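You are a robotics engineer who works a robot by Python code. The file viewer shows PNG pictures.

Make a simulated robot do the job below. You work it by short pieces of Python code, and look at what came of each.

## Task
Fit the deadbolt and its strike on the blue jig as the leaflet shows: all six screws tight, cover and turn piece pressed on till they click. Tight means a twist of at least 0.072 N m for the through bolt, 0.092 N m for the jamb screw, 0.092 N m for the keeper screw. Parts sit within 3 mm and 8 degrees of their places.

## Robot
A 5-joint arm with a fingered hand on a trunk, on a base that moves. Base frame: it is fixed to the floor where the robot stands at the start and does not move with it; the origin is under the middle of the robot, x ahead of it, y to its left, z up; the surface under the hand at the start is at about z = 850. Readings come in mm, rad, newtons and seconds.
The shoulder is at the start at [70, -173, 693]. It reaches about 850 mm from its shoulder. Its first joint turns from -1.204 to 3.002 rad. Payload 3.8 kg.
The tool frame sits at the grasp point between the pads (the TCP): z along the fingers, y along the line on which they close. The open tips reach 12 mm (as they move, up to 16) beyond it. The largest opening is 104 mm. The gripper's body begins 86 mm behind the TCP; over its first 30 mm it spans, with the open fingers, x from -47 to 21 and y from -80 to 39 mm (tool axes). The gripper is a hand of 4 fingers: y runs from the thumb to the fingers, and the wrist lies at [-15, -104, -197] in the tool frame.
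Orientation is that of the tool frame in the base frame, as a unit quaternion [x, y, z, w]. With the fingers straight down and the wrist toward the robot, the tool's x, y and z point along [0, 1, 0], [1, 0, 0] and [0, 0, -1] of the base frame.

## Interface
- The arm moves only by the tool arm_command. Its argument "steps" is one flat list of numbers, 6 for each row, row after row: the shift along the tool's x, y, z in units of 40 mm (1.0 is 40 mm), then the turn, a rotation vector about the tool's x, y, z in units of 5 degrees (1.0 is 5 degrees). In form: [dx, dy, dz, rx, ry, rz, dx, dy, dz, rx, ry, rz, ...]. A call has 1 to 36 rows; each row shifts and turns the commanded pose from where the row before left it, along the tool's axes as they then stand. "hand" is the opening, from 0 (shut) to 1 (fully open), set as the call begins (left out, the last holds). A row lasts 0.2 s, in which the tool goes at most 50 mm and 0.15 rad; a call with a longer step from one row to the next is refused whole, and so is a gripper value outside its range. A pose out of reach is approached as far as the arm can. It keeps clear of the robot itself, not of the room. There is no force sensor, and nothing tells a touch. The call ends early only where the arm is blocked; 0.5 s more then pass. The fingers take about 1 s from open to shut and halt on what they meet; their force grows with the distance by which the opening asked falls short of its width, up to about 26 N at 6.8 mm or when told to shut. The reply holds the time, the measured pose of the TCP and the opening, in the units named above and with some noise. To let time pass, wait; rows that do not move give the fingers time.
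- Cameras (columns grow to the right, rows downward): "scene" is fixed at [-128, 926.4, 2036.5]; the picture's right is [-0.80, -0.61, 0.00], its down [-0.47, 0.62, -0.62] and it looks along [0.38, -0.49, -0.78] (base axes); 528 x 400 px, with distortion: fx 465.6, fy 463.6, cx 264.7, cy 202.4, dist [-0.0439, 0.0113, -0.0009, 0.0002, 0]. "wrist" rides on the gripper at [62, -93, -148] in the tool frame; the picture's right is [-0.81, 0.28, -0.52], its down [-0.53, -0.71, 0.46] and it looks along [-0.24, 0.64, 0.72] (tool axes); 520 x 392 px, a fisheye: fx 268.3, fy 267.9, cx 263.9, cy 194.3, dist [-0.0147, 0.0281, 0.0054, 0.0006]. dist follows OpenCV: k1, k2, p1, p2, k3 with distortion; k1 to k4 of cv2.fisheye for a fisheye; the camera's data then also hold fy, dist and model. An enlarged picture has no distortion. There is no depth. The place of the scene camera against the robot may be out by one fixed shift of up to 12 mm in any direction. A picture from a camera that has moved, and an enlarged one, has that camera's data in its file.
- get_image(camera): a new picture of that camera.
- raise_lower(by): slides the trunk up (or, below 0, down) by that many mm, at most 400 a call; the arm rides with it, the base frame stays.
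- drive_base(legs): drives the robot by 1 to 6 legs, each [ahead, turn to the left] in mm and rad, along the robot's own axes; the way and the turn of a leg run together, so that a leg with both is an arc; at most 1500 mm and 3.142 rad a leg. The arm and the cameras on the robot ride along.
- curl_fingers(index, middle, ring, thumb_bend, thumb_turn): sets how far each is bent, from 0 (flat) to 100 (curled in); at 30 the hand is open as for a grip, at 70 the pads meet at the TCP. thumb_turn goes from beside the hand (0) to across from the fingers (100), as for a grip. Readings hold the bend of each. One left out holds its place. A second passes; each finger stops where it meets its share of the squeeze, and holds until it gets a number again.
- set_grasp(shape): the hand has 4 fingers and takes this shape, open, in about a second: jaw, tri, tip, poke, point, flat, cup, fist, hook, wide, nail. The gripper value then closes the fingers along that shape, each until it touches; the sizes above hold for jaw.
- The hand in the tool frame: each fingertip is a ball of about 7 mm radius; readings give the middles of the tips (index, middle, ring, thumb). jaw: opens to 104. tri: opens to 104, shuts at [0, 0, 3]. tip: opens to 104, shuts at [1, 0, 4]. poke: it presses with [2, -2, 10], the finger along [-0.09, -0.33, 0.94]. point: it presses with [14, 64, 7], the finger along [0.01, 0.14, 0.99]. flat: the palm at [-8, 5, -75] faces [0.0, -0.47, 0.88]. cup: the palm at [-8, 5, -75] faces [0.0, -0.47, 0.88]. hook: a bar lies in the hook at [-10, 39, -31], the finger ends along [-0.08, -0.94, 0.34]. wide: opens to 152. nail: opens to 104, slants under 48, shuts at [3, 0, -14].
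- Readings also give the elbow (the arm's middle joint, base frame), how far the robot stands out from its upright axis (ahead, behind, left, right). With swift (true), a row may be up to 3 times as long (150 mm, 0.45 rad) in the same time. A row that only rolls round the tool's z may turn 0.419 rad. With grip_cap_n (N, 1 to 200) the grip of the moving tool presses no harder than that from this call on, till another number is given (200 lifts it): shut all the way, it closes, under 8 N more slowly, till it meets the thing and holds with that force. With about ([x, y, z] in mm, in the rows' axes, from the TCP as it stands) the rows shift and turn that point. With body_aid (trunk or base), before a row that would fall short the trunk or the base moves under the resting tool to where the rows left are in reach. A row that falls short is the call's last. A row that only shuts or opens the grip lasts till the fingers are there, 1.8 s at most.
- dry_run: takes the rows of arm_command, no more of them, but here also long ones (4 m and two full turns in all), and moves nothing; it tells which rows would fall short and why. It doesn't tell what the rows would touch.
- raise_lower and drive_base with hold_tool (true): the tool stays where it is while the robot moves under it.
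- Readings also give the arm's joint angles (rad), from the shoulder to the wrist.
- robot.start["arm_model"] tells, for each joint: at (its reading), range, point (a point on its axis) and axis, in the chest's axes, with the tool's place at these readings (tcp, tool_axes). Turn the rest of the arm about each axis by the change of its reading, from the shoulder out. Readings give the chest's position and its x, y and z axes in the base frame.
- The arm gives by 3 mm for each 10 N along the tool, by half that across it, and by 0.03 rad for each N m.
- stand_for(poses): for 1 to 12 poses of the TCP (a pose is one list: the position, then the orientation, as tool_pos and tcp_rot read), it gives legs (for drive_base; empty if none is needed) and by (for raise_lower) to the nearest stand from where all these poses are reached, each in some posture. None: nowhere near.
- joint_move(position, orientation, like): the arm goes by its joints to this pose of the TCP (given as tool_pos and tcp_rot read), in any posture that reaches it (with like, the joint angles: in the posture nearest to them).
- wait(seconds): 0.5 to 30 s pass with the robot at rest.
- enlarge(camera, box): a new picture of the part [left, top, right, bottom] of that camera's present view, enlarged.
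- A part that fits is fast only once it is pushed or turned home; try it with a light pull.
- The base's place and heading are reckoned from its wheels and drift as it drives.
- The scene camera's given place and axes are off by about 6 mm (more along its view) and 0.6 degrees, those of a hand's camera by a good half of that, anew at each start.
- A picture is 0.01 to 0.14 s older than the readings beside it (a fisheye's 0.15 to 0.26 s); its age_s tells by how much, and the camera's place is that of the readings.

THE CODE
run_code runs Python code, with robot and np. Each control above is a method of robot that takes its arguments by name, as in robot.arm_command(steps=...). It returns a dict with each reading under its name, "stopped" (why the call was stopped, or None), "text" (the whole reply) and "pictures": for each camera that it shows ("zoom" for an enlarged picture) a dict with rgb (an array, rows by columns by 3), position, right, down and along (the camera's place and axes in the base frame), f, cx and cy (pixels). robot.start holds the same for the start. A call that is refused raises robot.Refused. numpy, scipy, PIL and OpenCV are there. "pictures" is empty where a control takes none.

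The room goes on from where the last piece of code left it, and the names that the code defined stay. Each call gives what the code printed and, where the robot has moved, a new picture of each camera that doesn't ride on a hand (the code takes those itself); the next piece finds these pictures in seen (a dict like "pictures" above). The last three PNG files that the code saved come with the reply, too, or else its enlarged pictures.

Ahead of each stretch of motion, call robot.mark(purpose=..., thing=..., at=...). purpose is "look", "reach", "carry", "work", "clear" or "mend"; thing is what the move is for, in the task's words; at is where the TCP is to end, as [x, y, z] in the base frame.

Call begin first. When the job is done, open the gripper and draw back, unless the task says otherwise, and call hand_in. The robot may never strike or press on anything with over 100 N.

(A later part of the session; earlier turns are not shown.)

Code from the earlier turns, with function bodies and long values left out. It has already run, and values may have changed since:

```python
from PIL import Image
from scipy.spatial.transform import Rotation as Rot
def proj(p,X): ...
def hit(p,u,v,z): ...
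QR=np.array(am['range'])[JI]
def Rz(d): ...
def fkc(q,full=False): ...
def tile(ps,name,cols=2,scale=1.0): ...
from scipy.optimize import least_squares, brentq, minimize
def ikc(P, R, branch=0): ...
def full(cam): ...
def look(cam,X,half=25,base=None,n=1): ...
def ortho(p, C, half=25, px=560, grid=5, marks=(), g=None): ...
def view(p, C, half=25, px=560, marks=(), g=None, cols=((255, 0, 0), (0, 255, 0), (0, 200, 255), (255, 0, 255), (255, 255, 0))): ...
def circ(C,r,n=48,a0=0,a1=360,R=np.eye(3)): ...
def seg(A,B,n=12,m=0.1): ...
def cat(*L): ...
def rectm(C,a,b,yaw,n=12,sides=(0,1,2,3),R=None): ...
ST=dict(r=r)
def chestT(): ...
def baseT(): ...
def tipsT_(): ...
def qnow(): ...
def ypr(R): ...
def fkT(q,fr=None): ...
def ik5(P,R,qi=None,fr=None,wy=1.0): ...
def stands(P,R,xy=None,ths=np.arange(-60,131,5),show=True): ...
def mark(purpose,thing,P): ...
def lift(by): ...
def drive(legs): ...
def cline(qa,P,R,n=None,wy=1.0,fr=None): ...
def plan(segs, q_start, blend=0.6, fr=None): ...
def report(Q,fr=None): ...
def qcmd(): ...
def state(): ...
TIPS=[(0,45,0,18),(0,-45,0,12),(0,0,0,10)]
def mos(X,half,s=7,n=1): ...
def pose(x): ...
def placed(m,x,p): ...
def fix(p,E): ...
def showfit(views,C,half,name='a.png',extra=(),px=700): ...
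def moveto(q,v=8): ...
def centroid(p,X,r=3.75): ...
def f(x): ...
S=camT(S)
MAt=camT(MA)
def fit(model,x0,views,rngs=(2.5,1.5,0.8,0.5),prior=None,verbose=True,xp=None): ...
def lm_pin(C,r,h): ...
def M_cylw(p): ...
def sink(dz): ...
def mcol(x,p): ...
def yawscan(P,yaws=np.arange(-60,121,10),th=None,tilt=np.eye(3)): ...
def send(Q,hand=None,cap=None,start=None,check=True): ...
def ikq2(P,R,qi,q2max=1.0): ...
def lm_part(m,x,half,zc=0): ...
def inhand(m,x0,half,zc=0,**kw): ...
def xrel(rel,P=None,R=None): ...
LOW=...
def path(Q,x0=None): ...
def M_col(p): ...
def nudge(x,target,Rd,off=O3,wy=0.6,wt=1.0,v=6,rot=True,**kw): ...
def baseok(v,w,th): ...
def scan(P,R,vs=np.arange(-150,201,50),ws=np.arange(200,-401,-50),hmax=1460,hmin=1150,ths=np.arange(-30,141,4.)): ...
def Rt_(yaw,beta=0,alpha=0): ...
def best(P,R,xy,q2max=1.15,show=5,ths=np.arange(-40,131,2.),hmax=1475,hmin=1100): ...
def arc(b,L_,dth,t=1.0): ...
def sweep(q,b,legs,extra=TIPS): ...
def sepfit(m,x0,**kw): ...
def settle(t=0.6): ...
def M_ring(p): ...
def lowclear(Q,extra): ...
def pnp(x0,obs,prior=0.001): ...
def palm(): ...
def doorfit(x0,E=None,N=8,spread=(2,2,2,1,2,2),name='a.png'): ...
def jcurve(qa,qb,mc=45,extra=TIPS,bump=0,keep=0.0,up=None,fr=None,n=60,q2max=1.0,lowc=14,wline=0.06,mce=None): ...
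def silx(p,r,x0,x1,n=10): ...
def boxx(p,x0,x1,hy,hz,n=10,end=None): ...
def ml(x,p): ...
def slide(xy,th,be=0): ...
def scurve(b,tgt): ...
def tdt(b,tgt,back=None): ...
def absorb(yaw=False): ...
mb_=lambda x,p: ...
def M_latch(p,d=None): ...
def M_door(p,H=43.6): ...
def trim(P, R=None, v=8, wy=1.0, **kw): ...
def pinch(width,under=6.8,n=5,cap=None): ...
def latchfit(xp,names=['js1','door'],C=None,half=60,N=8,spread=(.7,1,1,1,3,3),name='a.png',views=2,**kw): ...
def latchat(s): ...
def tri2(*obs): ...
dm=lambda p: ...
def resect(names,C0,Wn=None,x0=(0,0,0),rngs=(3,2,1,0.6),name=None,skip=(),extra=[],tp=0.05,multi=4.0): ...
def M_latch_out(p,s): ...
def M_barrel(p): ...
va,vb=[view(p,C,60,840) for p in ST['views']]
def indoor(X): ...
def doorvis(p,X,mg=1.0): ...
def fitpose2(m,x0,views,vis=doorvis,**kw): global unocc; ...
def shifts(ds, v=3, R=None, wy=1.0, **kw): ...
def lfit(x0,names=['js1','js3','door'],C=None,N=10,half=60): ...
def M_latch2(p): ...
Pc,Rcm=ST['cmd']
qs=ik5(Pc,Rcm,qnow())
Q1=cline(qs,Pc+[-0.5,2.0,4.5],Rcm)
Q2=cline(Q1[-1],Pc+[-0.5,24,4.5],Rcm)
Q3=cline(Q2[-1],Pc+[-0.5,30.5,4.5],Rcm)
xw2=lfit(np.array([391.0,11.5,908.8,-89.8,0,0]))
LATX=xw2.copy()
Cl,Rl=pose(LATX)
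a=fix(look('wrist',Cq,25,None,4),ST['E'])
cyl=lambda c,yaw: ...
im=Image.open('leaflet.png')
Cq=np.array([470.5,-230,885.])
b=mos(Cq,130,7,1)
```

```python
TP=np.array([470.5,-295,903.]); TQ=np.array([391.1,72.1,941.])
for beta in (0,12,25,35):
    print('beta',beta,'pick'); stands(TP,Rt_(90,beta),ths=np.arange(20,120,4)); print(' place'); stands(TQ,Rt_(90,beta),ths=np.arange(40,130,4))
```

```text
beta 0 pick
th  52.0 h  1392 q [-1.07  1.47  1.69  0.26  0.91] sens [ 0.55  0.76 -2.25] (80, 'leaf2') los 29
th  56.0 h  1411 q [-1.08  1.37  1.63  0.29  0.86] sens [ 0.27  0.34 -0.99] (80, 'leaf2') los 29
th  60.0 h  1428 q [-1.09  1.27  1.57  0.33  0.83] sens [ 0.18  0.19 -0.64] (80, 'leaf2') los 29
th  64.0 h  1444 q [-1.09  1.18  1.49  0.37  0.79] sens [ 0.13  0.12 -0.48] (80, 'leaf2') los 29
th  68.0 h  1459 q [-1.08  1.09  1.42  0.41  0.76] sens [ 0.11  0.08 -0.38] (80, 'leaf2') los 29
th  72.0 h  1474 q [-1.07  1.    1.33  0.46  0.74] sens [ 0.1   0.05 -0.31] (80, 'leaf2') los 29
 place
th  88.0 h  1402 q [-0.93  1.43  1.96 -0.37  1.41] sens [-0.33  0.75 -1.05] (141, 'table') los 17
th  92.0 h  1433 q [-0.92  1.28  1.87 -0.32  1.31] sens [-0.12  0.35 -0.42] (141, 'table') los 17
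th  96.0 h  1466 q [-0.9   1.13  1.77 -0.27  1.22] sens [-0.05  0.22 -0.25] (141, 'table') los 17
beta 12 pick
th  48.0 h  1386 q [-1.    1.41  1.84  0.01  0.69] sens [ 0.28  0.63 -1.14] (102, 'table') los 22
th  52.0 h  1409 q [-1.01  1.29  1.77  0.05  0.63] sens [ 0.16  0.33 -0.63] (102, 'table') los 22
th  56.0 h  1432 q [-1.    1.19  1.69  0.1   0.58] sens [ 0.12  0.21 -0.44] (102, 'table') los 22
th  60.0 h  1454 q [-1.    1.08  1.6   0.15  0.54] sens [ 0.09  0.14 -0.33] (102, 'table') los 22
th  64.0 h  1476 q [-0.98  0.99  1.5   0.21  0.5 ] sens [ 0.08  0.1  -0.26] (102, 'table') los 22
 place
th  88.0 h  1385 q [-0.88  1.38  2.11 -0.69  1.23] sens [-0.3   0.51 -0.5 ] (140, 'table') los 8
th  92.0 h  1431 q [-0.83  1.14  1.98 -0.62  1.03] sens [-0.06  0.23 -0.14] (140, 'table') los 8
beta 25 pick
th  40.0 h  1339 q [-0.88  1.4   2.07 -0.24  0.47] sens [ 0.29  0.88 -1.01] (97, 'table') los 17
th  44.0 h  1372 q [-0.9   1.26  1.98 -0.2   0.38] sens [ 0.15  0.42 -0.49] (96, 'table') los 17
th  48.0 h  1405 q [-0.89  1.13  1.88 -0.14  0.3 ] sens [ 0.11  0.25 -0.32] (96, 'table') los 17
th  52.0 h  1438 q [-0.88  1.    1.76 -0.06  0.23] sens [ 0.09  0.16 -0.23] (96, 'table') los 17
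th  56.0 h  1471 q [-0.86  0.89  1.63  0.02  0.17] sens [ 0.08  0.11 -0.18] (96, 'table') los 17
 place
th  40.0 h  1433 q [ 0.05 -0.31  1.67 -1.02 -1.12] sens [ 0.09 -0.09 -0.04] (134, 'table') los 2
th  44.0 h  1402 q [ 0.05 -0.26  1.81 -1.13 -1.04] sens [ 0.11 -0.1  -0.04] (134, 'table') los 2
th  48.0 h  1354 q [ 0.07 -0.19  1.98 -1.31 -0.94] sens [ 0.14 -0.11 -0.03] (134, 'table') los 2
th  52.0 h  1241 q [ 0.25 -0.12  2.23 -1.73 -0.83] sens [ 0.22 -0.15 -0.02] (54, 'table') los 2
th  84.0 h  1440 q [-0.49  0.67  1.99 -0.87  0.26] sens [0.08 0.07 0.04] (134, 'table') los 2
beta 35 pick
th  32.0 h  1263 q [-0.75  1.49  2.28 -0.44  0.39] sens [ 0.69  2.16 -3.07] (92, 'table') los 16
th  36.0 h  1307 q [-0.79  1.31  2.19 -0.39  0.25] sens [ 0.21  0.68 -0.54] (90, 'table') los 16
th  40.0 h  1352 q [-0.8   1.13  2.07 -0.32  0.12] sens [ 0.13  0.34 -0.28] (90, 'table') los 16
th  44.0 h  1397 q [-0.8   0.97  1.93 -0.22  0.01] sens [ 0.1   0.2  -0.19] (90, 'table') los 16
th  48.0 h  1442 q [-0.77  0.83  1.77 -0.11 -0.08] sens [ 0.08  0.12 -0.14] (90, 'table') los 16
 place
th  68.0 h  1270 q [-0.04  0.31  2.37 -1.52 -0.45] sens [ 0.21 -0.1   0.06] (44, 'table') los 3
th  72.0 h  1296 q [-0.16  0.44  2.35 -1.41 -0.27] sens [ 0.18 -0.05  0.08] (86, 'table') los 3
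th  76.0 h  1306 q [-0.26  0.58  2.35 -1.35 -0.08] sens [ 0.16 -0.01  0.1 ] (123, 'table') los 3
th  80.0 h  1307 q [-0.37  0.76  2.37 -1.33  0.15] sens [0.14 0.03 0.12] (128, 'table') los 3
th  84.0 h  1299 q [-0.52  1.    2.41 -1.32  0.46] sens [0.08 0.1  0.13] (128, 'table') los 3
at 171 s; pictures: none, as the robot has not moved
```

```python
for beta in (22,25,28,31):
    print('beta',beta,'pick'); stands(TP,Rt_(90,beta),ths=np.arange(44,58,3)); print(' place'); stands(TQ,Rt_(90,beta),ths=np.arange(44,58,3))
print(TIPS)
```

```text
beta 22 pick
th  44.0 h  1369 q [-0.92  1.33  1.97 -0.17  0.48] sens [ 0.19  0.54 -0.68] (98, 'table') los 18
th  47.0 h  1391 q [-0.92  1.23  1.9  -0.13  0.42] sens [ 0.14  0.35 -0.46] (98, 'table') los 18
th  50.0 h  1414 q [-0.92  1.14  1.83 -0.09  0.37] sens [ 0.11  0.24 -0.34] (98, 'table') los 18
th  53.0 h  1436 q [-0.91  1.05  1.75 -0.04  0.32] sens [ 0.09  0.18 -0.27] (98, 'table') los 18
th  56.0 h  1459 q [-0.9   0.97  1.66  0.02  0.28] sens [ 0.08  0.13 -0.22] (98, 'table') los 18
 place
th  44.0 h  1342 q [ 0.12 -0.27  1.95 -1.38 -1.  ] sens [ 0.14 -0.11 -0.04] (136, 'table') los 3
th  47.0 h  1286 q [ 0.2  -0.22  2.09 -1.59 -0.92] sens [ 0.18 -0.13 -0.03] (109, 'table') los 3
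beta 25 pick
th  44.0 h  1372 q [-0.9   1.26  1.98 -0.2   0.38] sens [ 0.15  0.42 -0.49] (96, 'table') los 17
th  47.0 h  1397 q [-0.9   1.16  1.9  -0.15  0.32] sens [ 0.12  0.28 -0.35] (96, 'table') los 17
th  50.0 h  1421 q [-0.89  1.06  1.82 -0.1   0.26] sens [ 0.1   0.2  -0.27] (96, 'table') los 17
th  53.0 h  1446 q [-0.88  0.98  1.73 -0.05  0.22] sens [ 0.08  0.15 -0.22] (96, 'table') los 17
th  56.0 h  1471 q [-0.86  0.89  1.63  0.02  0.17] sens [ 0.08  0.11 -0.18] (96, 'table') los 17
 place
th  44.0 h  1402 q [ 0.05 -0.26  1.81 -1.13 -1.04] sens [ 0.11 -0.1  -0.04] (134, 'table') los 2
th  47.0 h  1369 q [ 0.06 -0.21  1.93 -1.25 -0.97] sens [ 0.13 -0.1  -0.03] (134, 'table') los 2
th  50.0 h  1314 q [ 0.11 -0.16  2.09 -1.45 -0.89] sens [ 0.17 -0.12 -0.03] (125, 'table') los 2
beta 28 pick
th  44.0 h  1377 q [-0.87  1.18  1.98 -0.22  0.28] sens [ 0.13  0.34 -0.36] (95, 'table') los 17
th  47.0 h  1404 q [-0.87  1.08  1.89 -0.17  0.21] sens [ 0.1   0.23 -0.27] (95, 'table') los 17
th  50.0 h  1431 q [-0.85  0.98  1.8  -0.11  0.16] sens [ 0.09  0.17 -0.21] (95, 'table') los 16
th  53.0 h  1458 q [-0.84  0.89  1.69 -0.04  0.1 ] sens [ 0.08  0.12 -0.17] (95, 'table') los 16
 place
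th  44.0 h  1463 q [ 0.01 -0.24  1.62 -0.87 -1.06] sens [ 0.08 -0.08 -0.03] (133, 'table') los 2
th  47.0 h  1449 q [-0.   -0.19  1.7  -0.93 -0.99] sens [ 0.09 -0.08 -0.02] (133, 'table') los 2
th  50.0 h  1428 q [-0.02 -0.14  1.8  -1.01 -0.93] sens [ 0.1  -0.08 -0.02] (133, 'table') los 2
th  53.0 h  1387 q [-0.01 -0.09  1.95 -1.15 -0.85] sens [ 0.12 -0.09 -0.01] (133, 'table') los 2
beta 31 pick
th  44.0 h  1384 q [-0.84  1.1   1.97 -0.23  0.17] sens [ 0.11  0.27 -0.27] (93, 'table') los 16
th  47.0 h  1413 q [-0.83  0.99  1.87 -0.17  0.1 ] sens [ 0.09  0.19 -0.21] (93, 'table') los 16
th  50.0 h  1443 q [-0.81  0.89  1.76 -0.09  0.04] sens [ 0.08  0.13 -0.17] (93, 'table') los 16
th  53.0 h  1474 q [-0.79  0.81  1.63 -0.02 -0.01] sens [ 0.07  0.1  -0.14] (93, 'table') los 16
 place
[(0, 45, 0, 18), (0, -45, 0, 12), (0, 0, 0, 10)]
at 171 s; pictures: none, as the robot has not moved
```

```python
Pc,Rcm=ST['cmd']; mark('clear','latch',Pc+[0,-6,46])
qs=ik5(Pc,Rcm,qnow()); Q=cline(qs,Pc+[0,-6,0],Rcm)
b=baseT().copy(); b[3]=1430; sweep(Q[-1],b,[(0,50-b[2])])
send(np.vstack([[qs]*2,plan([(Q,4)],qs)]),hand=32/104)
lift(1430-baseT()[3]); state()
mark('reach','tailpiece',TP)
drive([(0,50-baseT()[2])]); qs=qcmd(); state(); print(qs)
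```

```text
sweep (136, 'drv') low 16 end [ -27.9 -240.6   50.  1430. ]
t 172.9 tool [389.78  -6.57 913.21] ypr [1.66 1.3  0.95] gap 30.5 base [ -27.84 -240.29   90.48 1383.91]
t 174.0 tool [389.14  -7.76 959.41] ypr [1.66 1.71 0.99] gap 30.5 base [ -26.05 -241.56   90.49 1426.71]
base [ -26.853 -242.015   49.91  1425.515]
t 176.7 tool [ 440.96 -334.65  959.31] ypr [-38.99   1.93  -0.28] gap 30.5 base [ -26.85 -242.02   49.91 1425.51]
[-0.638  0.796  2.211 -1.705  2.005]
at 177 s; pictures: scene
```

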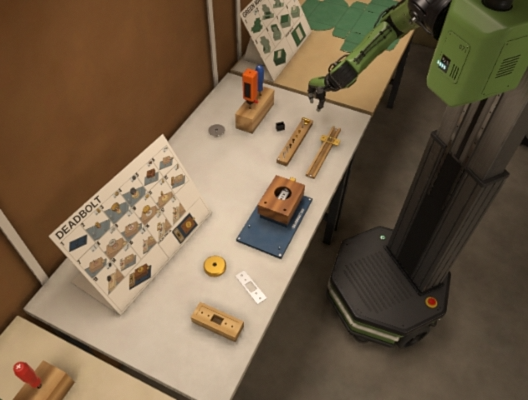

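```python
Wn=full('wrist'); Image.fromarray(Wn['rgb']).resize((1040,784),Image.LANCZOS).save('b.png')
Cq=np.array([391,50,912.]); b=mos(Cq,70,8,2); ST['views']=[b]
x=fitpose2(M_latch2,LATX,[b],spread=(.3,.3,.1,.5,.3,1),N=5,rngs=(1,0.6,0.4),prior=(.01,.01,2,.01,.2,.05)); showfit([b],Cq,60,'a.png',px=700)
```

```text
score 0.973 [391.39  12.16 907.82 -89.76   0.06  -0.51]
  score 0.968 [391.48  12.17 907.81 -89.62   0.15  -2.1 ]
  score 0.967 [391.48  12.09 907.76 -89.65   0.13  -2.1 ]
at 177 s; pictures: b.png, a.png
```

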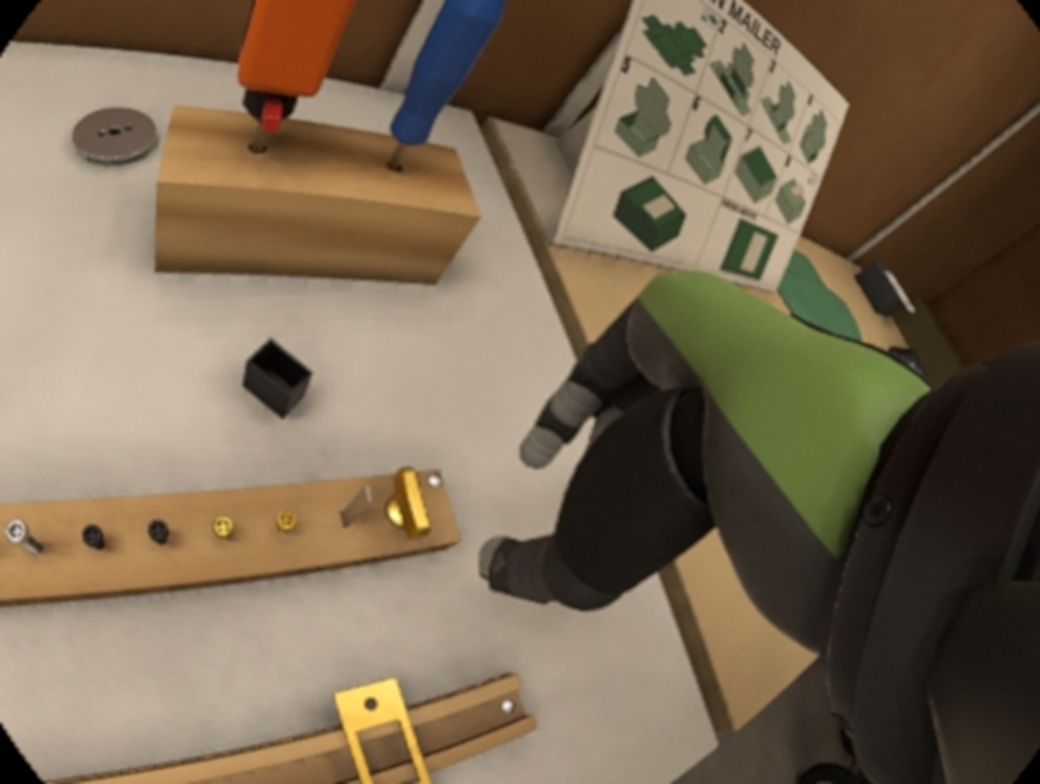

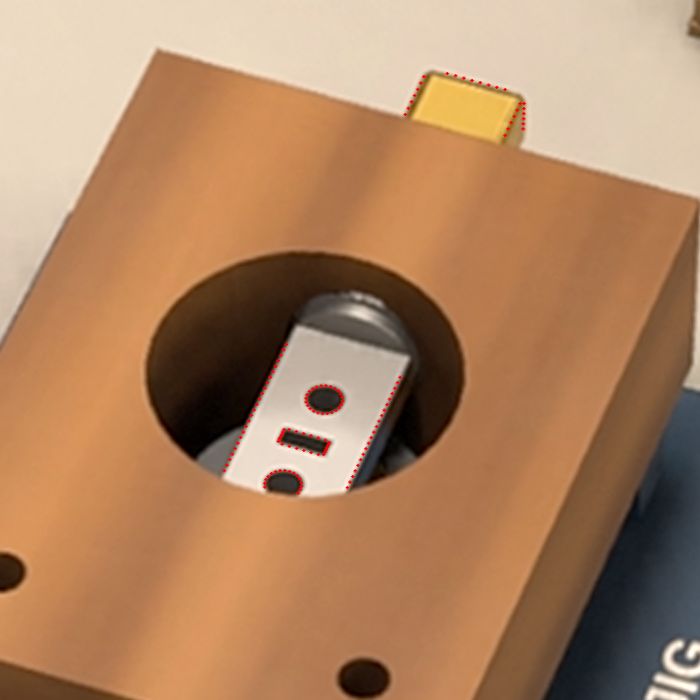

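```python
PTS=dict(tail=(470.5,-295,888),turn=(470.5,-323,880),bs2=(470.5,-263.5,875),bs1=(470.5,-235.7,875),ks2=(470.5,-208,877),ks1=(470.5,-180,877),tb2=(470.5,-151.5,885),box=(555,-267,863),plate=(755,-158,856),drv=(665.5,-257,940),keeper=(355,-284,862))
HF=dict(tail=26,turn=24,bs2=10,bs1=10,ks2=11,ks1=11,tb2=18,box=28,plate=42,drv=45,keeper=42)
V1={k:look('wrist',np.array(c,float),HF[k]*1.3,Wn,3) for k,c in PTS.items()}
V2={k:look('scene',np.array(c,float),HF[k]*1.3,S,6) for k,c in PTS.items()}
ks=['tail','turn','bs2','ks2','tb2']
tile([view(V1[k],PTS[k],HF[k],380) for k in ks]+[view(V2[k],PTS[k],HF[k],380) for k in ks],'a.png',5)
ks=['box','plate','drv','keeper']
tile([view(V1[k],PTS[k],HF[k],460) for k in ks]+[view(V2[k],PTS[k],HF[k],460) for k in ks],'b.png',4)
```

```text
at 177 s; pictures: a.png, b.png
```

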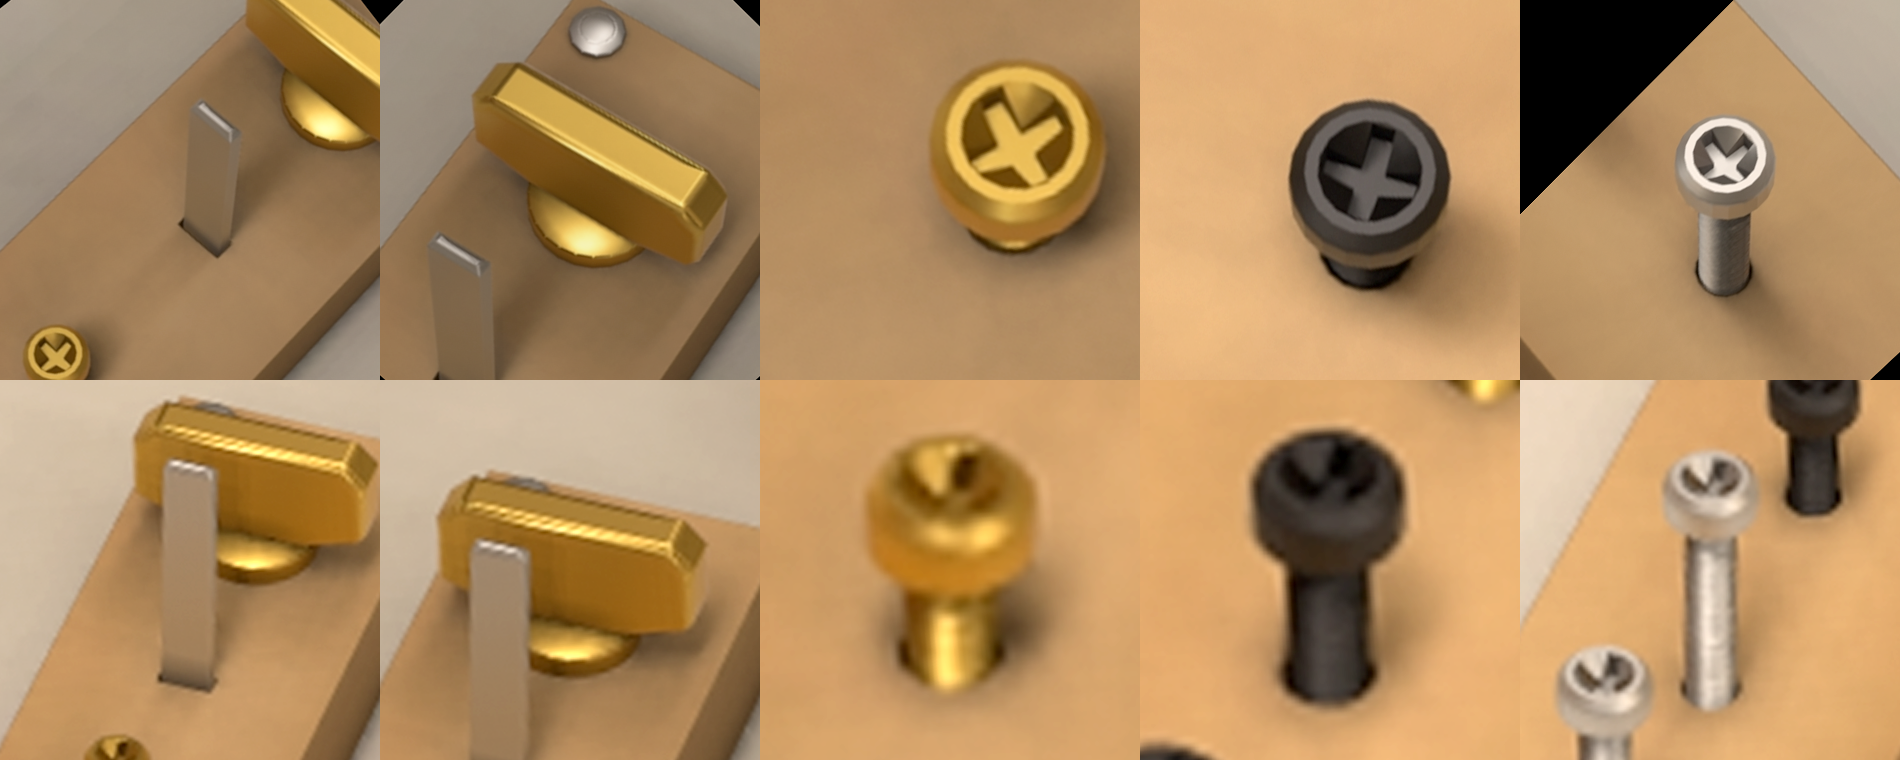

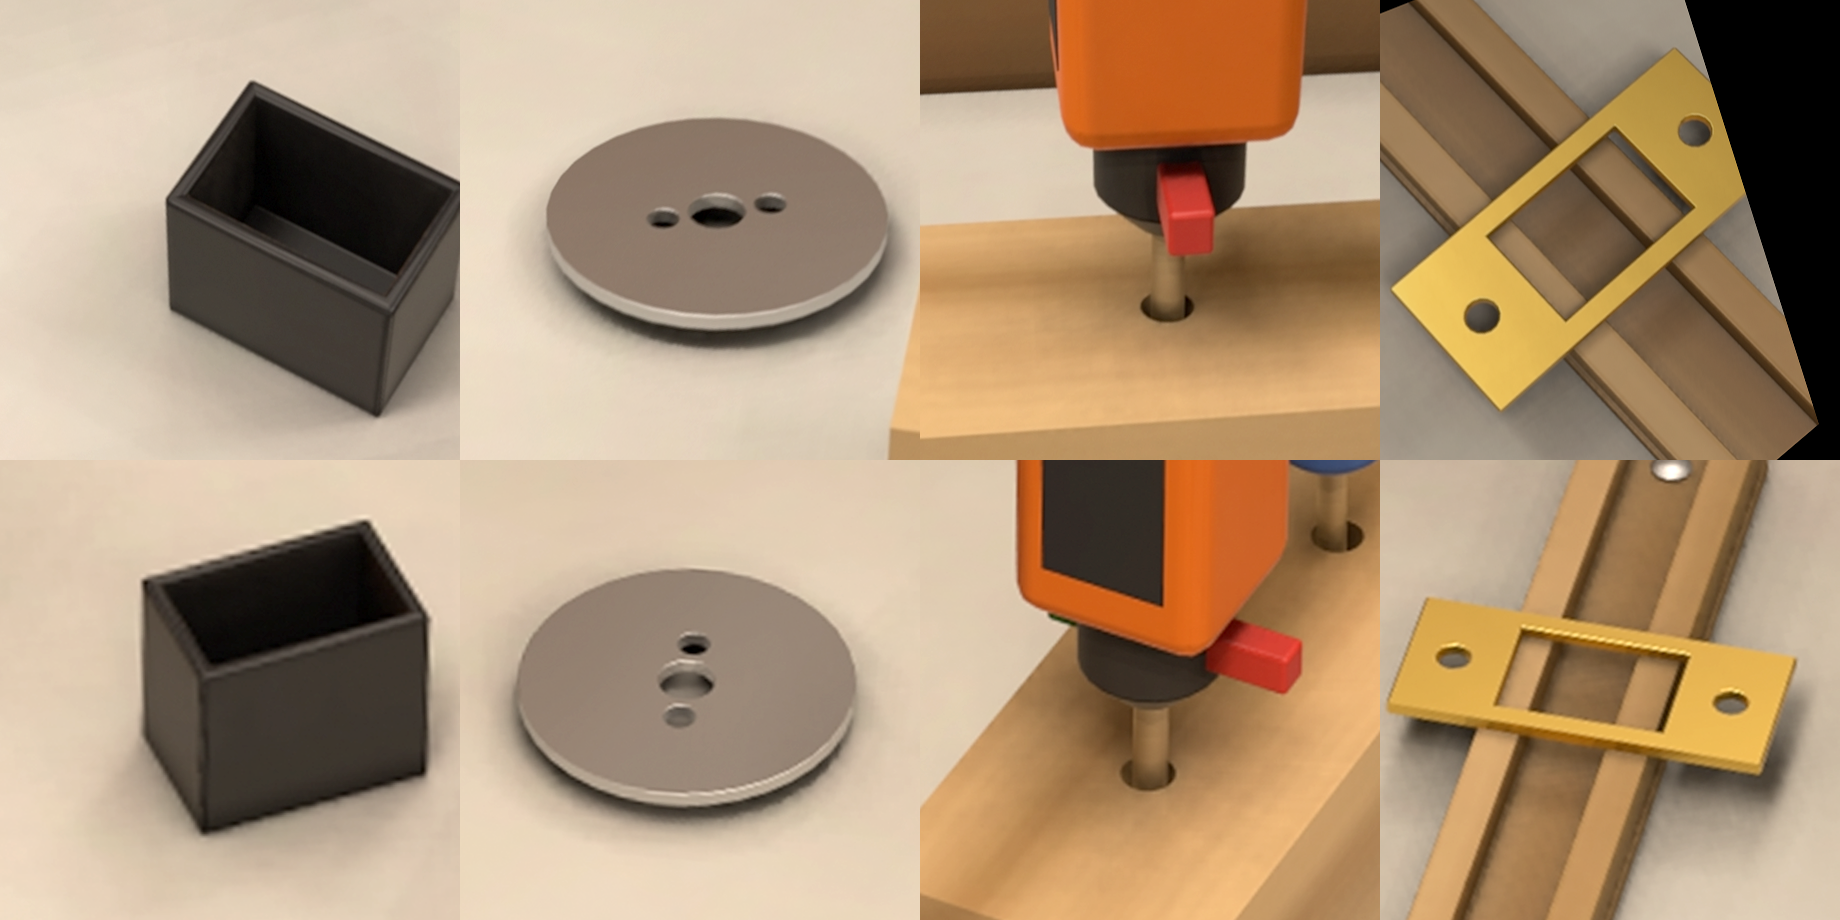

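```python
def vv(k,px): return view(V1[k],PTS[k],HF[k],px),view(V2[k],PTS[k],HF[k],px)
cor=[]
a,b=vv('tail',380); cor+=[('tailtop',a,(218,117),b,(191,86),None),('tailbot',a,(203,241),b,(188,304),None)]
a,b=vv('bs2',380); cor+=[('bs2',a,(257,139),b,(191,90),None)]
a,b=vv('ks2',380); cor+=[('ks2',a,(230,168),b,(189,87),None)]
a,b=vv('tb2',380); cor+=[('tb2',a,(205,156),b,(191,94),None)]
a,b=vv('box',460); cor+=[('boxA',a,(253,82),b,(143,121),None),('boxB',a,(167,201),b,(206,207),None),('boxC',a,(385,311),b,(428,157),None),('boxB0',a,(172,309),b,(205,371),850.3),('boxC0',a,(379,414),b,(425,312),850.3)]
a,b=vv('plate',460); cor+=[('plate',a,(257,210),b,(226,219),None),('ph1',a,(202,217),b,(219,255),None),('ph2',a,(311,202),b,(234,183),None)]
a,b=vv('drv',460); cor+=[('drvhole',a,(247,306),b,(228,314),None)]
a,b=vv('keeper',460); cor+=[('kh1',a,(102,315),b,(351,241),None),('kh2',a,(315,130),b,(73,196),None)]
def solveE(cor,C0,show=True):
    def pts(x):
        o=[]
        for n,a,ua,b,ub,z in cor:
            X,d=tri2((fix(dict(a,cam='wrist'),(C0,x)),ua),(b,ub)); o.append((n,X,d[0],z))
        return o
    def f(x): 
        o=pts(x); return np.r_[[d*2 for n,X,d,z in o],[X[2]-z for n,X,d,z in o if z],x[:2]*0.05,x[2]*0.4,x[3:5]*2,x[5]*1]
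    x=least_squares(f,np.zeros(6)+0.01).x; print('E',x.round(2))
    if show:
        for n,X,d,z in pts(x): print(n,X.round(2),round(d,2))
    return (C0,x),{n:X for n,X,d,z in pts(x)}
E1,PP=solveE(cor,np.array([470.,-280,880]))
```

```text
E [ 13.68 -21.17 -26.51  12.51  -2.9    6.41]
tailtop [ 458.47 -261.05  937.81] 0.47
tailbot [ 460.1  -271.75  889.83] 2.72
bs2 [ 459.99 -234.95  909.45] 0.63
ks2 [ 462.   -180.13  912.99] 1.42
tb2 [ 464.61 -129.04  921.38] 2.72
boxA [ 565.22 -264.59  878.96] 0.18
boxB [ 547.7  -244.1   886.91] 1.2
boxC [ 527.62 -264.9   885.02] 0.87
boxB0 [ 551.89 -254.29  850.33] 1.33
boxC0 [ 531.43 -276.85  847.97] 1.9
plate [ 767.99 -177.5   836.57] 0.68
ph1 [ 763.1  -167.7   836.68] 1.25
ph2 [ 772.55 -187.17  836.9 ] 0.02
drvhole [ 661.39 -248.1   927.55] 0.7
kh1 [ 348.07 -288.73  843.07] 17.49
kh2 [ 355.38 -208.68  950.46] 12.72
at 177 s; pictures: none, as the robot has not moved
```

```python
a,b=vv('keeper',460); cor=cor[:-2]+[('kh1',a,(102,315),b,(73,196),None),('kh2',a,(315,130),b,(351,241),None)]
E1,PP=solveE(cor,np.array([470.,-280,880]))
```

```text
E [-1.34 -3.58  1.41  0.06 -0.2  -0.36]
tailtop [ 470.35 -294.98  906.81] 0.07
tailbot [ 469.67 -291.91  869.83] 0.01
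bs2 [ 470.04 -262.8   882.73] 0.14
ks2 [ 470.3  -207.06  886.09] 0.11
tb2 [ 470.21 -151.14  898.04] 0.0
boxA [ 567.1  -268.7   875.22] 0.06
boxB [ 552.62 -254.48  877.45] 0.38
boxC [ 532.25 -274.52  876.44] 0.16
boxB0 [ 553.12 -254.7   850.67] 0.05
boxC0 [ 532.66 -275.46  850.1 ] 0.05
plate [ 755.58 -157.73  858.49] 0.01
ph1 [ 751.2  -148.51  858.74] 0.07
ph2 [ 759.7  -166.86  858.58] 0.11
drvhole [ 665.09 -255.42  920.12] 0.21
kh1 [ 384.37 -283.94  864.05] 0.07
kh2 [ 332.28 -284.    864.07] 0.03
at 177 s; pictures: none, as the robot has not moved
```

```python
ST['E']=E1; absorb(); 
LOW['rack']=([448,-345,850.],[492,-105,907]); LOW['latch']=([376,-16,850.],[406,14,923])
BALL=np.array([1.2,-0.6,3.6])
RTP=Rt_(90,28); PB=np.array([470.2,-291.6,900.6]); TPk=PB-RTP@BALL
qs=qcmd(); qp=ik5(TPk,RTP,np.array([-0.85,0.98,1.8,-0.11,0.16])); print(qp,fkT(qp)[0],ypr(fkT(qp)[1]),ypr(RTP))
def errR(q,R): return np.degrees(Rot.from_matrix(fkT(q)[1]@R.T).as_rotvec()).round(2)
print(errR(qp,RTP))
qh=ik5(TPk+[0,0,26],RTP,qp,wy=0.05); print(qh,errR(qh,RTP))
EX=[(0,12,0,10),(0,-12,0,10),(0,22,-20,12),(0,-22,-20,12)]
Qc=jcurve(qs,qh,extra=EX,bump=6,lowc=18,q2max=1.05); Q=plan([(Qc,42)],qs); report(Q); path(Q); print(lowclear(Q,EX))
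```

```text
[-0.879  1.032  1.838 -0.14   0.2  ] [ 469.57  -290.999  904.341] [90.716 25.915 -0.622] [90.    26.899 -0.   ]
[-0.95  1.11  0.48]
[-1.003  1.287  1.747  0.249  0.094] [ 0.    0.06 25.8 ]
rows 25 clear (109, 'leaf2') end [ 469.6 -291.   930.3] [115.8   24.16  11.7 ] [-1.    1.29  1.75  0.25  0.09]
[[ 442.8 -331.3  957.7  -37.4    1.6   -0.7    0.8]
 [ 443.3 -331.1  957.1  -33.3    0.7   -1.8    0.8]
 [ 444.1 -330.4  956.4  -27.6   -0.2   -3.3    0.8]
 [ 445.2 -329.   955.6  -20.9   -1.    -5.1    0.9]
 [ 446.4 -326.9  954.9  -14.    -1.4   -7.     0.9]
 [ 447.8 -324.2  954.2   -7.1   -1.5   -8.8    0.9]
 [ 449.3 -321.   953.5   -0.1   -1.1  -10.5    0.9]
 [ 451.  -317.4  952.7    6.8   -0.3  -12.1    0.9]
 [ 452.7 -313.5  951.8   13.9    0.8  -13.4    1. ]
 [ 454.6 -309.4  950.8   20.9    2.3  -14.5    1. ]
 [ 456.5 -305.   949.6   28.     4.1  -15.3    1. ]
 [ 458.4 -300.5  948.2   35.     6.1  -15.7    1. ]
 [ 460.4 -296.   946.7   42.1    8.3  -15.7    1.1]
 [ 462.3 -291.5  945.    49.2   10.7  -15.3    1.1]
 [ 464.1 -287.2  943.1   56.2   13.1  -14.4    1.1]
 [ 465.7 -283.3  941.1   63.3   15.5  -13.1    1.1]
 [ 467.2 -279.9  939.    70.3   17.8  -11.3    1.1]
 [ 468.4 -277.2  936.8   77.2   19.9   -9.     1.2]
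 [ 469.4 -275.6  934.6   84.2   21.7   -6.2    1.2]
 [ 470.1 -275.2  932.6   91.1   23.2   -3.     1.2]
 [ 470.4 -276.4  930.8   97.9   24.2    0.6    1.2]
 [ 470.4 -279.6  929.7  104.6   24.7    4.5    1.2]
 [ 470.1 -284.4  929.5  110.3   24.7    8.     1.3]
 [ 469.7 -288.9  930.   114.3   24.4   10.7    1.3]
 [ 469.6 -291.   930.3  115.8   24.2   11.7    1.3]]
12.3
at 177 s; pictures: scene
```

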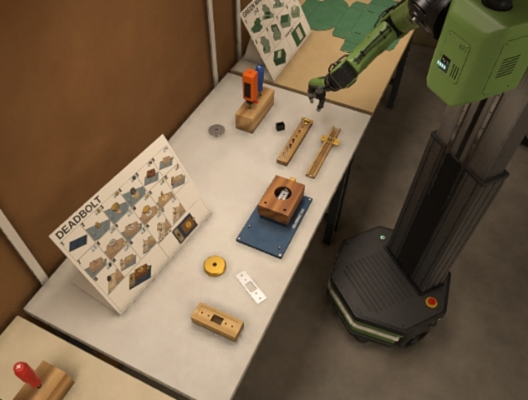

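```python
def res_here(P,R,dh=0):
    c,Rb=chestT(); s=ikc(Rb.T@(P-c-[0,0,dh]),Rb.T@R); return np.nan if s is None else s[1]
bt=brentq(lambda b:res_here(PB-Rt_(90,b)@BALL,Rt_(90,b)),20,32); print('beta',bt)
RTP=Rt_(90,bt); TPk=PB-RTP@BALL; qp=ik5(TPk,RTP,qp); print(qp,errR(qp,RTP))
print('place'); stands(TQ,RTP,ths=[baseT()[2]])
qh=ik5(TPk+[0,0,24],RTP,qp,wy=1); print(qh,errR(qh,RTP))
Qc=jcurve(qs,qh,extra=EX,bump=8,lowc=20,q2max=1.05); Q=plan([(Qc,42)],qs); report(Q); path(Q[::3]); print(lowclear(Q,EX))
```

```text
beta 25.849762513959277
[-0.881  1.038  1.828 -0.117  0.229] [ 0.01 -0.01 -0.01]
place
th  49.9 h  1352 q [ 0.05 -0.16  2.02 -1.31 -0.91] sens [ 0.14 -0.11 -0.03] (134, 'table') los 2
[-0.965  1.249  1.942 -0.26   0.424] [-6.08  3.29  0.2 ]
rows 21 clear (121, 'drv') end [ 469.7 -291.   928.4] [91.59 22.   -5.45] [-0.97  1.25  1.94 -0.26  0.42]
[[ 443.1 -330.7  957.9  -37.3    1.6   -0.6    0.8]
 [ 447.5 -324.8  957.   -20.2   -0.6   -4.3    0.9]
 [ 452.  -316.9  954.7    0.9   -0.6   -9.6    0.9]
 [ 456.5 -308.7  950.5   22.2    2.6  -13.9    1. ]
 [ 461.4 -300.7  944.4   43.6    8.3  -15.7    1.1]
 [ 466.1 -294.1  936.8   65.2   15.1  -13.8    1.2]
 [ 469.2 -291.   929.9   85.6   20.8   -7.9    1.2]]
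10.1
at 177 s; pictures: none, as the robot has not moved
```

```python
def ikcap(P,R,qi,q2max=1.15,wy=1.0,fr=None):
    c,Rb=fr or chestT(); Pc=Rb.T@(np.asarray(P,float)-c); Rc_=Rb.T@R; hi=QR[:,1]-0.01; hi=hi.copy(); hi[1]=q2max
    def f(q):
        p,Q=fkc(q); e=np.degrees(Rot.from_matrix(Q@Rc_.T).as_rotvec()); return np.r_[(p-Pc)*20,e[0],e[1],e[2]*wy]
    return least_squares(f,np.clip(qi,QR[:,0]+0.011,hi-0.001),bounds=(QR[:,0]+0.01,hi)).x
qh=ikcap(TPk+[0,-1,22],RTP,qp,1.14); print(qh,errR(qh,RTP))
Qc=jcurve(qs,qh,extra=EX,bump=10,lowc=22,q2max=1.05); Q=plan([(Qc,42)],qs); report(Q); path(Q[::3]); print(lowclear(Q,EX))
mark('reach','tailpiece',TPk); send(Q,hand=15/104); settle(0.6)
def M_tail(p,L=37,wd=7.0,th=2.0):
    # origin: middle of the top; x along the width, z up
    c=p['position']; sy=np.sign(c[1]); sx=np.sign(c[0]); o=[]
    o+=[seg([-sx*wd/2,sy*th/2,-1.5],[-sx*wd/2,sy*th/2,-L+1],24),seg([sx*wd/2,-sy*th/2,-1.5],[sx*wd/2,-sy*th/2,-L+1],24),seg([-wd/2+1,-sy*th/2*0.7,0],[wd/2-1,-sy*th/2*0.7,0],6)]
    return cat(*o)
Cq=np.array([470.3,-294,903.]); a=look('wrist',Cq,42,None,3); b=look('scene',Cq,42,S,4)
x0=np.array([470.35,-294.98,906.81,0,3,0])
tile([view(p,Cq,35,800,marks=[placed(M_tail,x0,p)[0],tipsT_()]) for p in (a,b)],'a.png',2)
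Wn=full('wrist'); Image.fromarray(Wn['rgb']).resize((1040,784),Image.LANCZOS).save('b.png')
```

```text
[-0.914  1.14   1.989 -0.415  0.303] [-8.48 -1.14 -3.03]
rows 21 clear (118, 'table') end [ 469.7 -292.   926.4] [88.91 25.76 -8.9 ] [-0.91  1.14  1.99 -0.41  0.3 ]
[[ 443.2 -330.9  958.   -37.3    1.6   -0.7    0.8]
 [ 448.1 -326.   958.1  -20.7   -0.6   -4.9    0.9]
 [ 451.9 -318.4  956.2   -0.1   -0.7  -10.6    0.9]
 [ 455.6 -310.3  952.    20.8    2.5  -15.6    1. ]
 [ 460.4 -302.4  945.4   41.9    8.8  -18.1    1. ]
 [ 465.6 -295.8  936.9   63.    16.7  -16.7    1.1]
 [ 469.3 -292.2  928.6   83.    24.   -11.3    1.1]]
7.6
t 181.4 tool [ 470.68 -291.96  925.01] ypr [88.93 25.66 -8.69] gap 13.7 base [ -25.28 -238.28   49.91 1424.11]
at 182 s; pictures: scene, a.png, b.png
```

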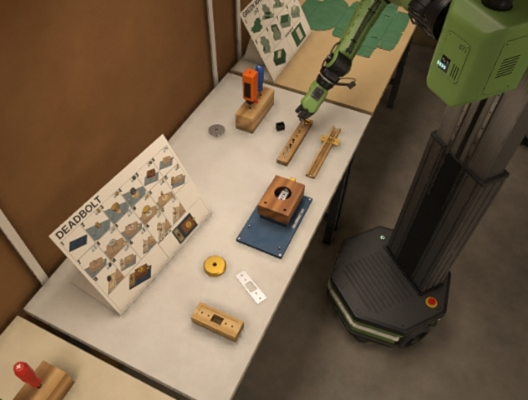

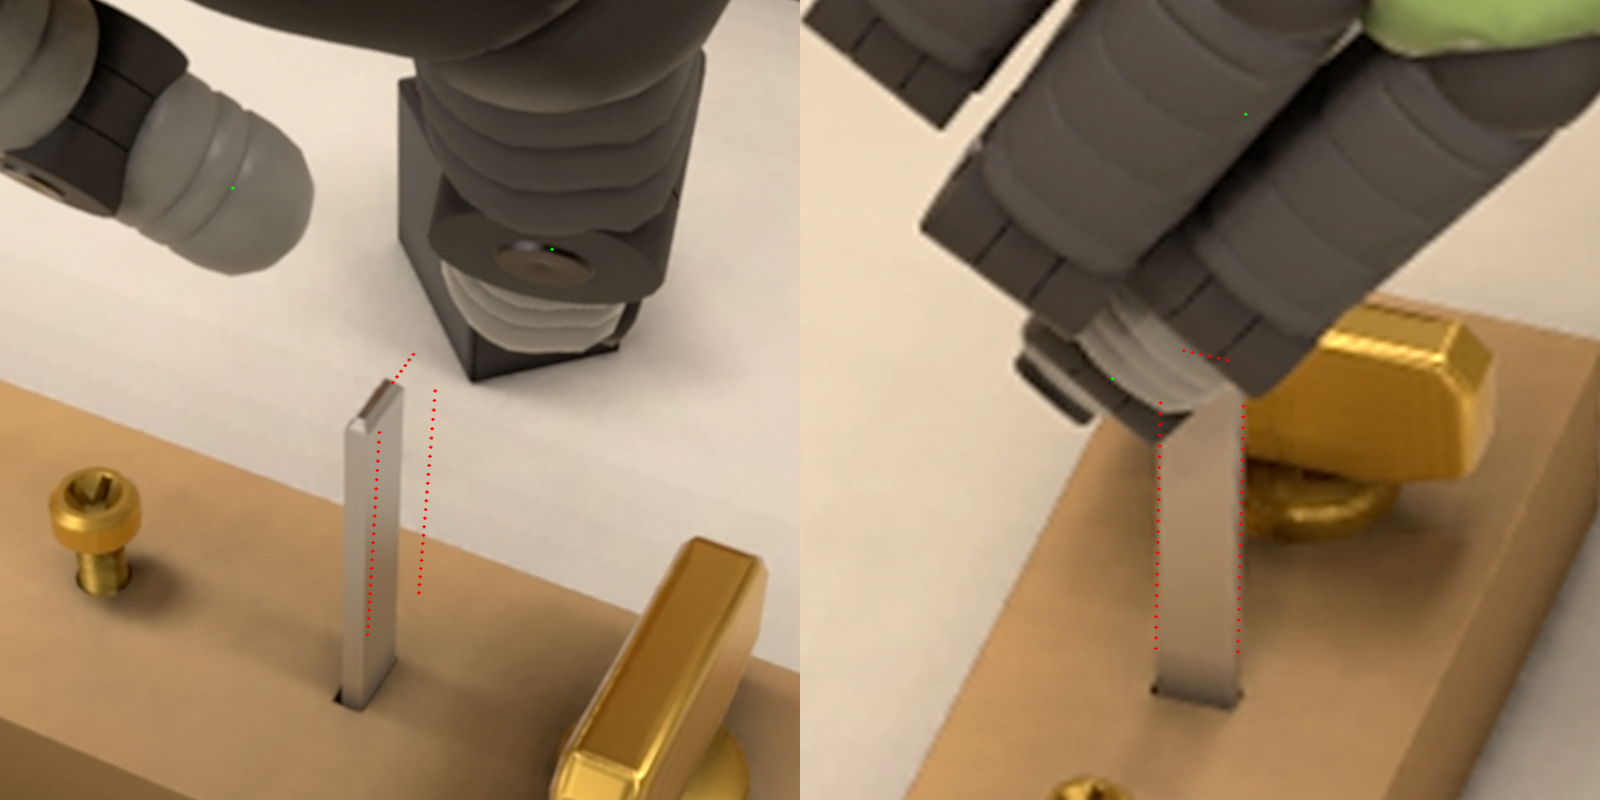

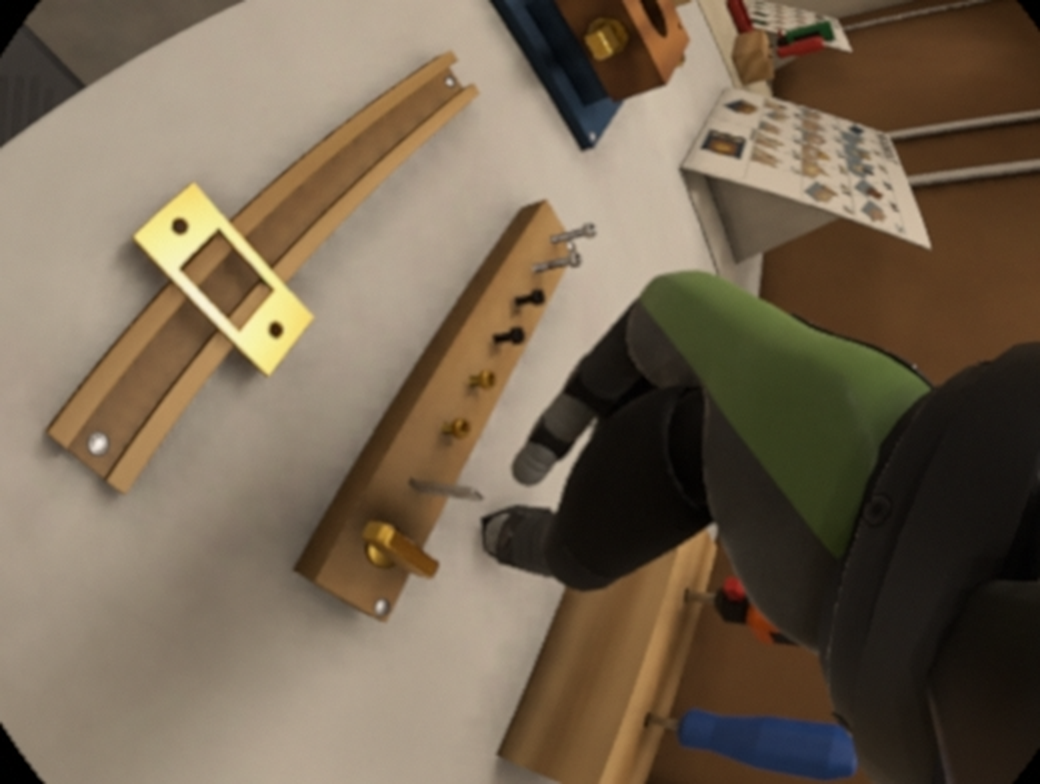

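```python
Cq=np.array([470.3,-222,869.85]); b=mos(Cq,135,7,2); ST['rackS']=b
o=ortho(b,Cq,130,1040); Image.fromarray(o['rgb'] if isinstance(o,dict) else o).save('a.png')
```

```text
at 182 s; pictures: a.png
```

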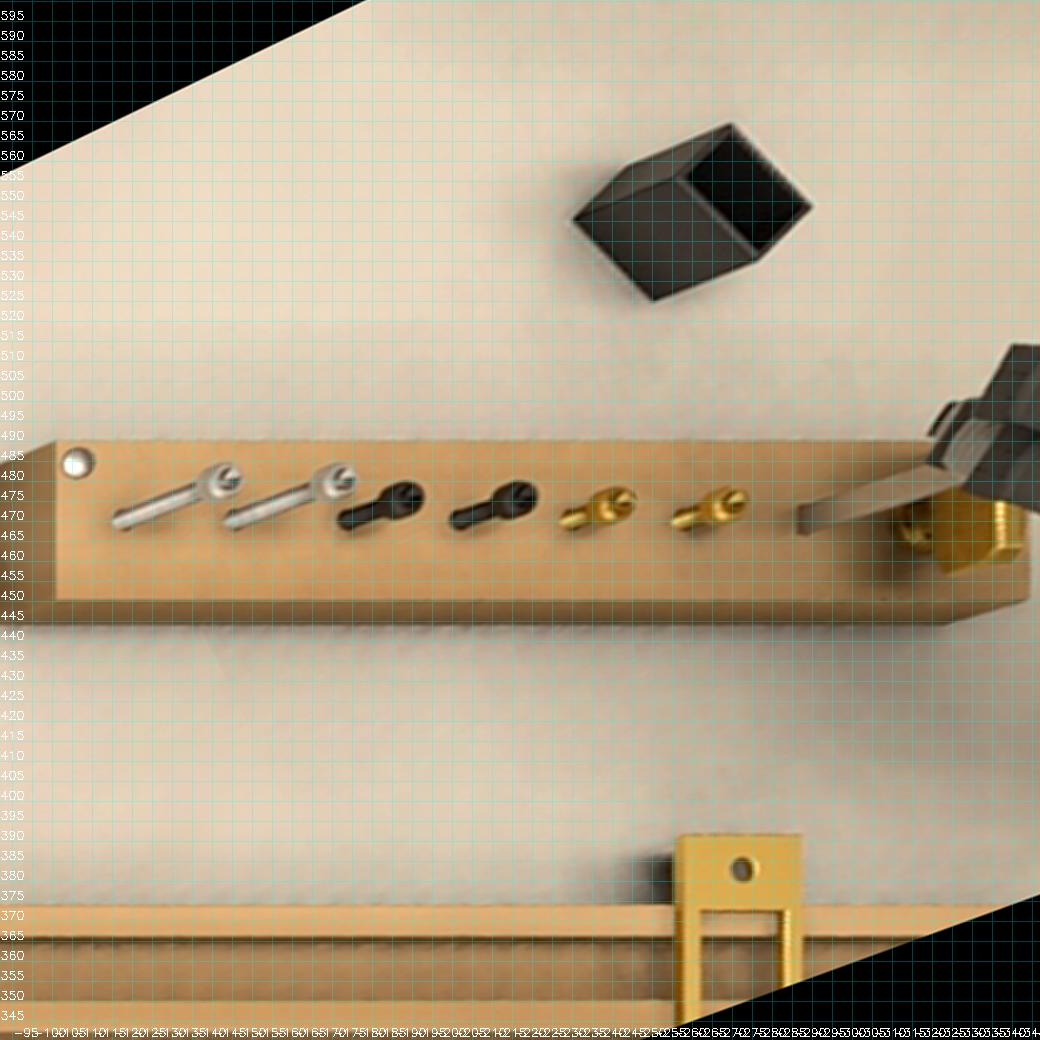

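```python
b=ST['rackS']; W1={k:fix(p,E1) for k,p in V1.items()}
def rackm(x,p): 
    v0,v1,w0,w1=x; z=869.9
    return cat(seg([v0,w0,z],[v0,w1,z],40,0.03),seg([v1,w0,z],[v1,w0-12,z],4),seg([v1,w0-22,z],[v1,w1+40,z],40,0.03),seg([v0,w0,z],[v1,w0,z],12),seg([v0,w1,z],[v0+12,w1,z],8))
RK=fit(rackm,[450.2,490.2,-106,-349.5],[b],rngs=(1.5,1,0.6))
s1=fit(lambda x,p:circ([x[0],x[1],870.3],x[2],32),[484.3,-111.5,3.9],[b],rngs=(1.5,1,0.6))
s2=fit(lambda x,p:circ([x[0],x[1],870.3],x[2],32),[484.3,-344,3.9],[W1['turn']],rngs=(2.5,1.5,1,0.6))
KD=dict(L=68,W=29,wl=31,ww=20,hx=26,hr=2.9)
def M_keeper(p,d=None):
    d=d or KD; return cat(rectm([0,0,0],d['L'],d['W'],0,14),rectm([0,0,0],d['wl'],d['ww'],0,10),circ([d['hx'],0,0],d['hr'],16),circ([-d['hx'],0,0],d['hr'],16))
def km(x,p): return placed(lambda q:M_keeper(q,dict(L=x[4],W=x[5],wl=x[6],ww=x[7],hx=x[8],hr=x[9])),[x[0],x[1],x[2],x[3],0,0],p)
xk=fit(km,[358.3,-284,864.05,0,70,29.5,32,20,26,2.9],[W1['keeper'],V2['keeper']],rngs=(2,1.2,0.7,0.4))
tile([view(p,xk[:3],42,600,marks=[km(xk,p)[0]]) for p in (W1['keeper'],V2['keeper'])]+[view(W1['turn'],[475,-340,870],20,600,marks=[circ([s2[0],s2[1],870.3],s2[2])[0],rectm([(RK[0]+RK[1])/2,(RK[2]+RK[3])/2,869.9],RK[1]-RK[0],RK[2]-RK[3],0,100)[0]])],'a.png',3)
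```

```text
fit [ 450.23  490.27 -105.91 -349.51] med 0.049
fit [ 484.6  -111.63    3.77] med 0.044
fit [ 484.23 -344.8     3.42] med 0.045
fit [ 358.39 -284.01  863.72   -0.05   69.36   29.67   31.75   21.6    26.04    3.15] med 0.04
at 182 s; pictures: a.png
```

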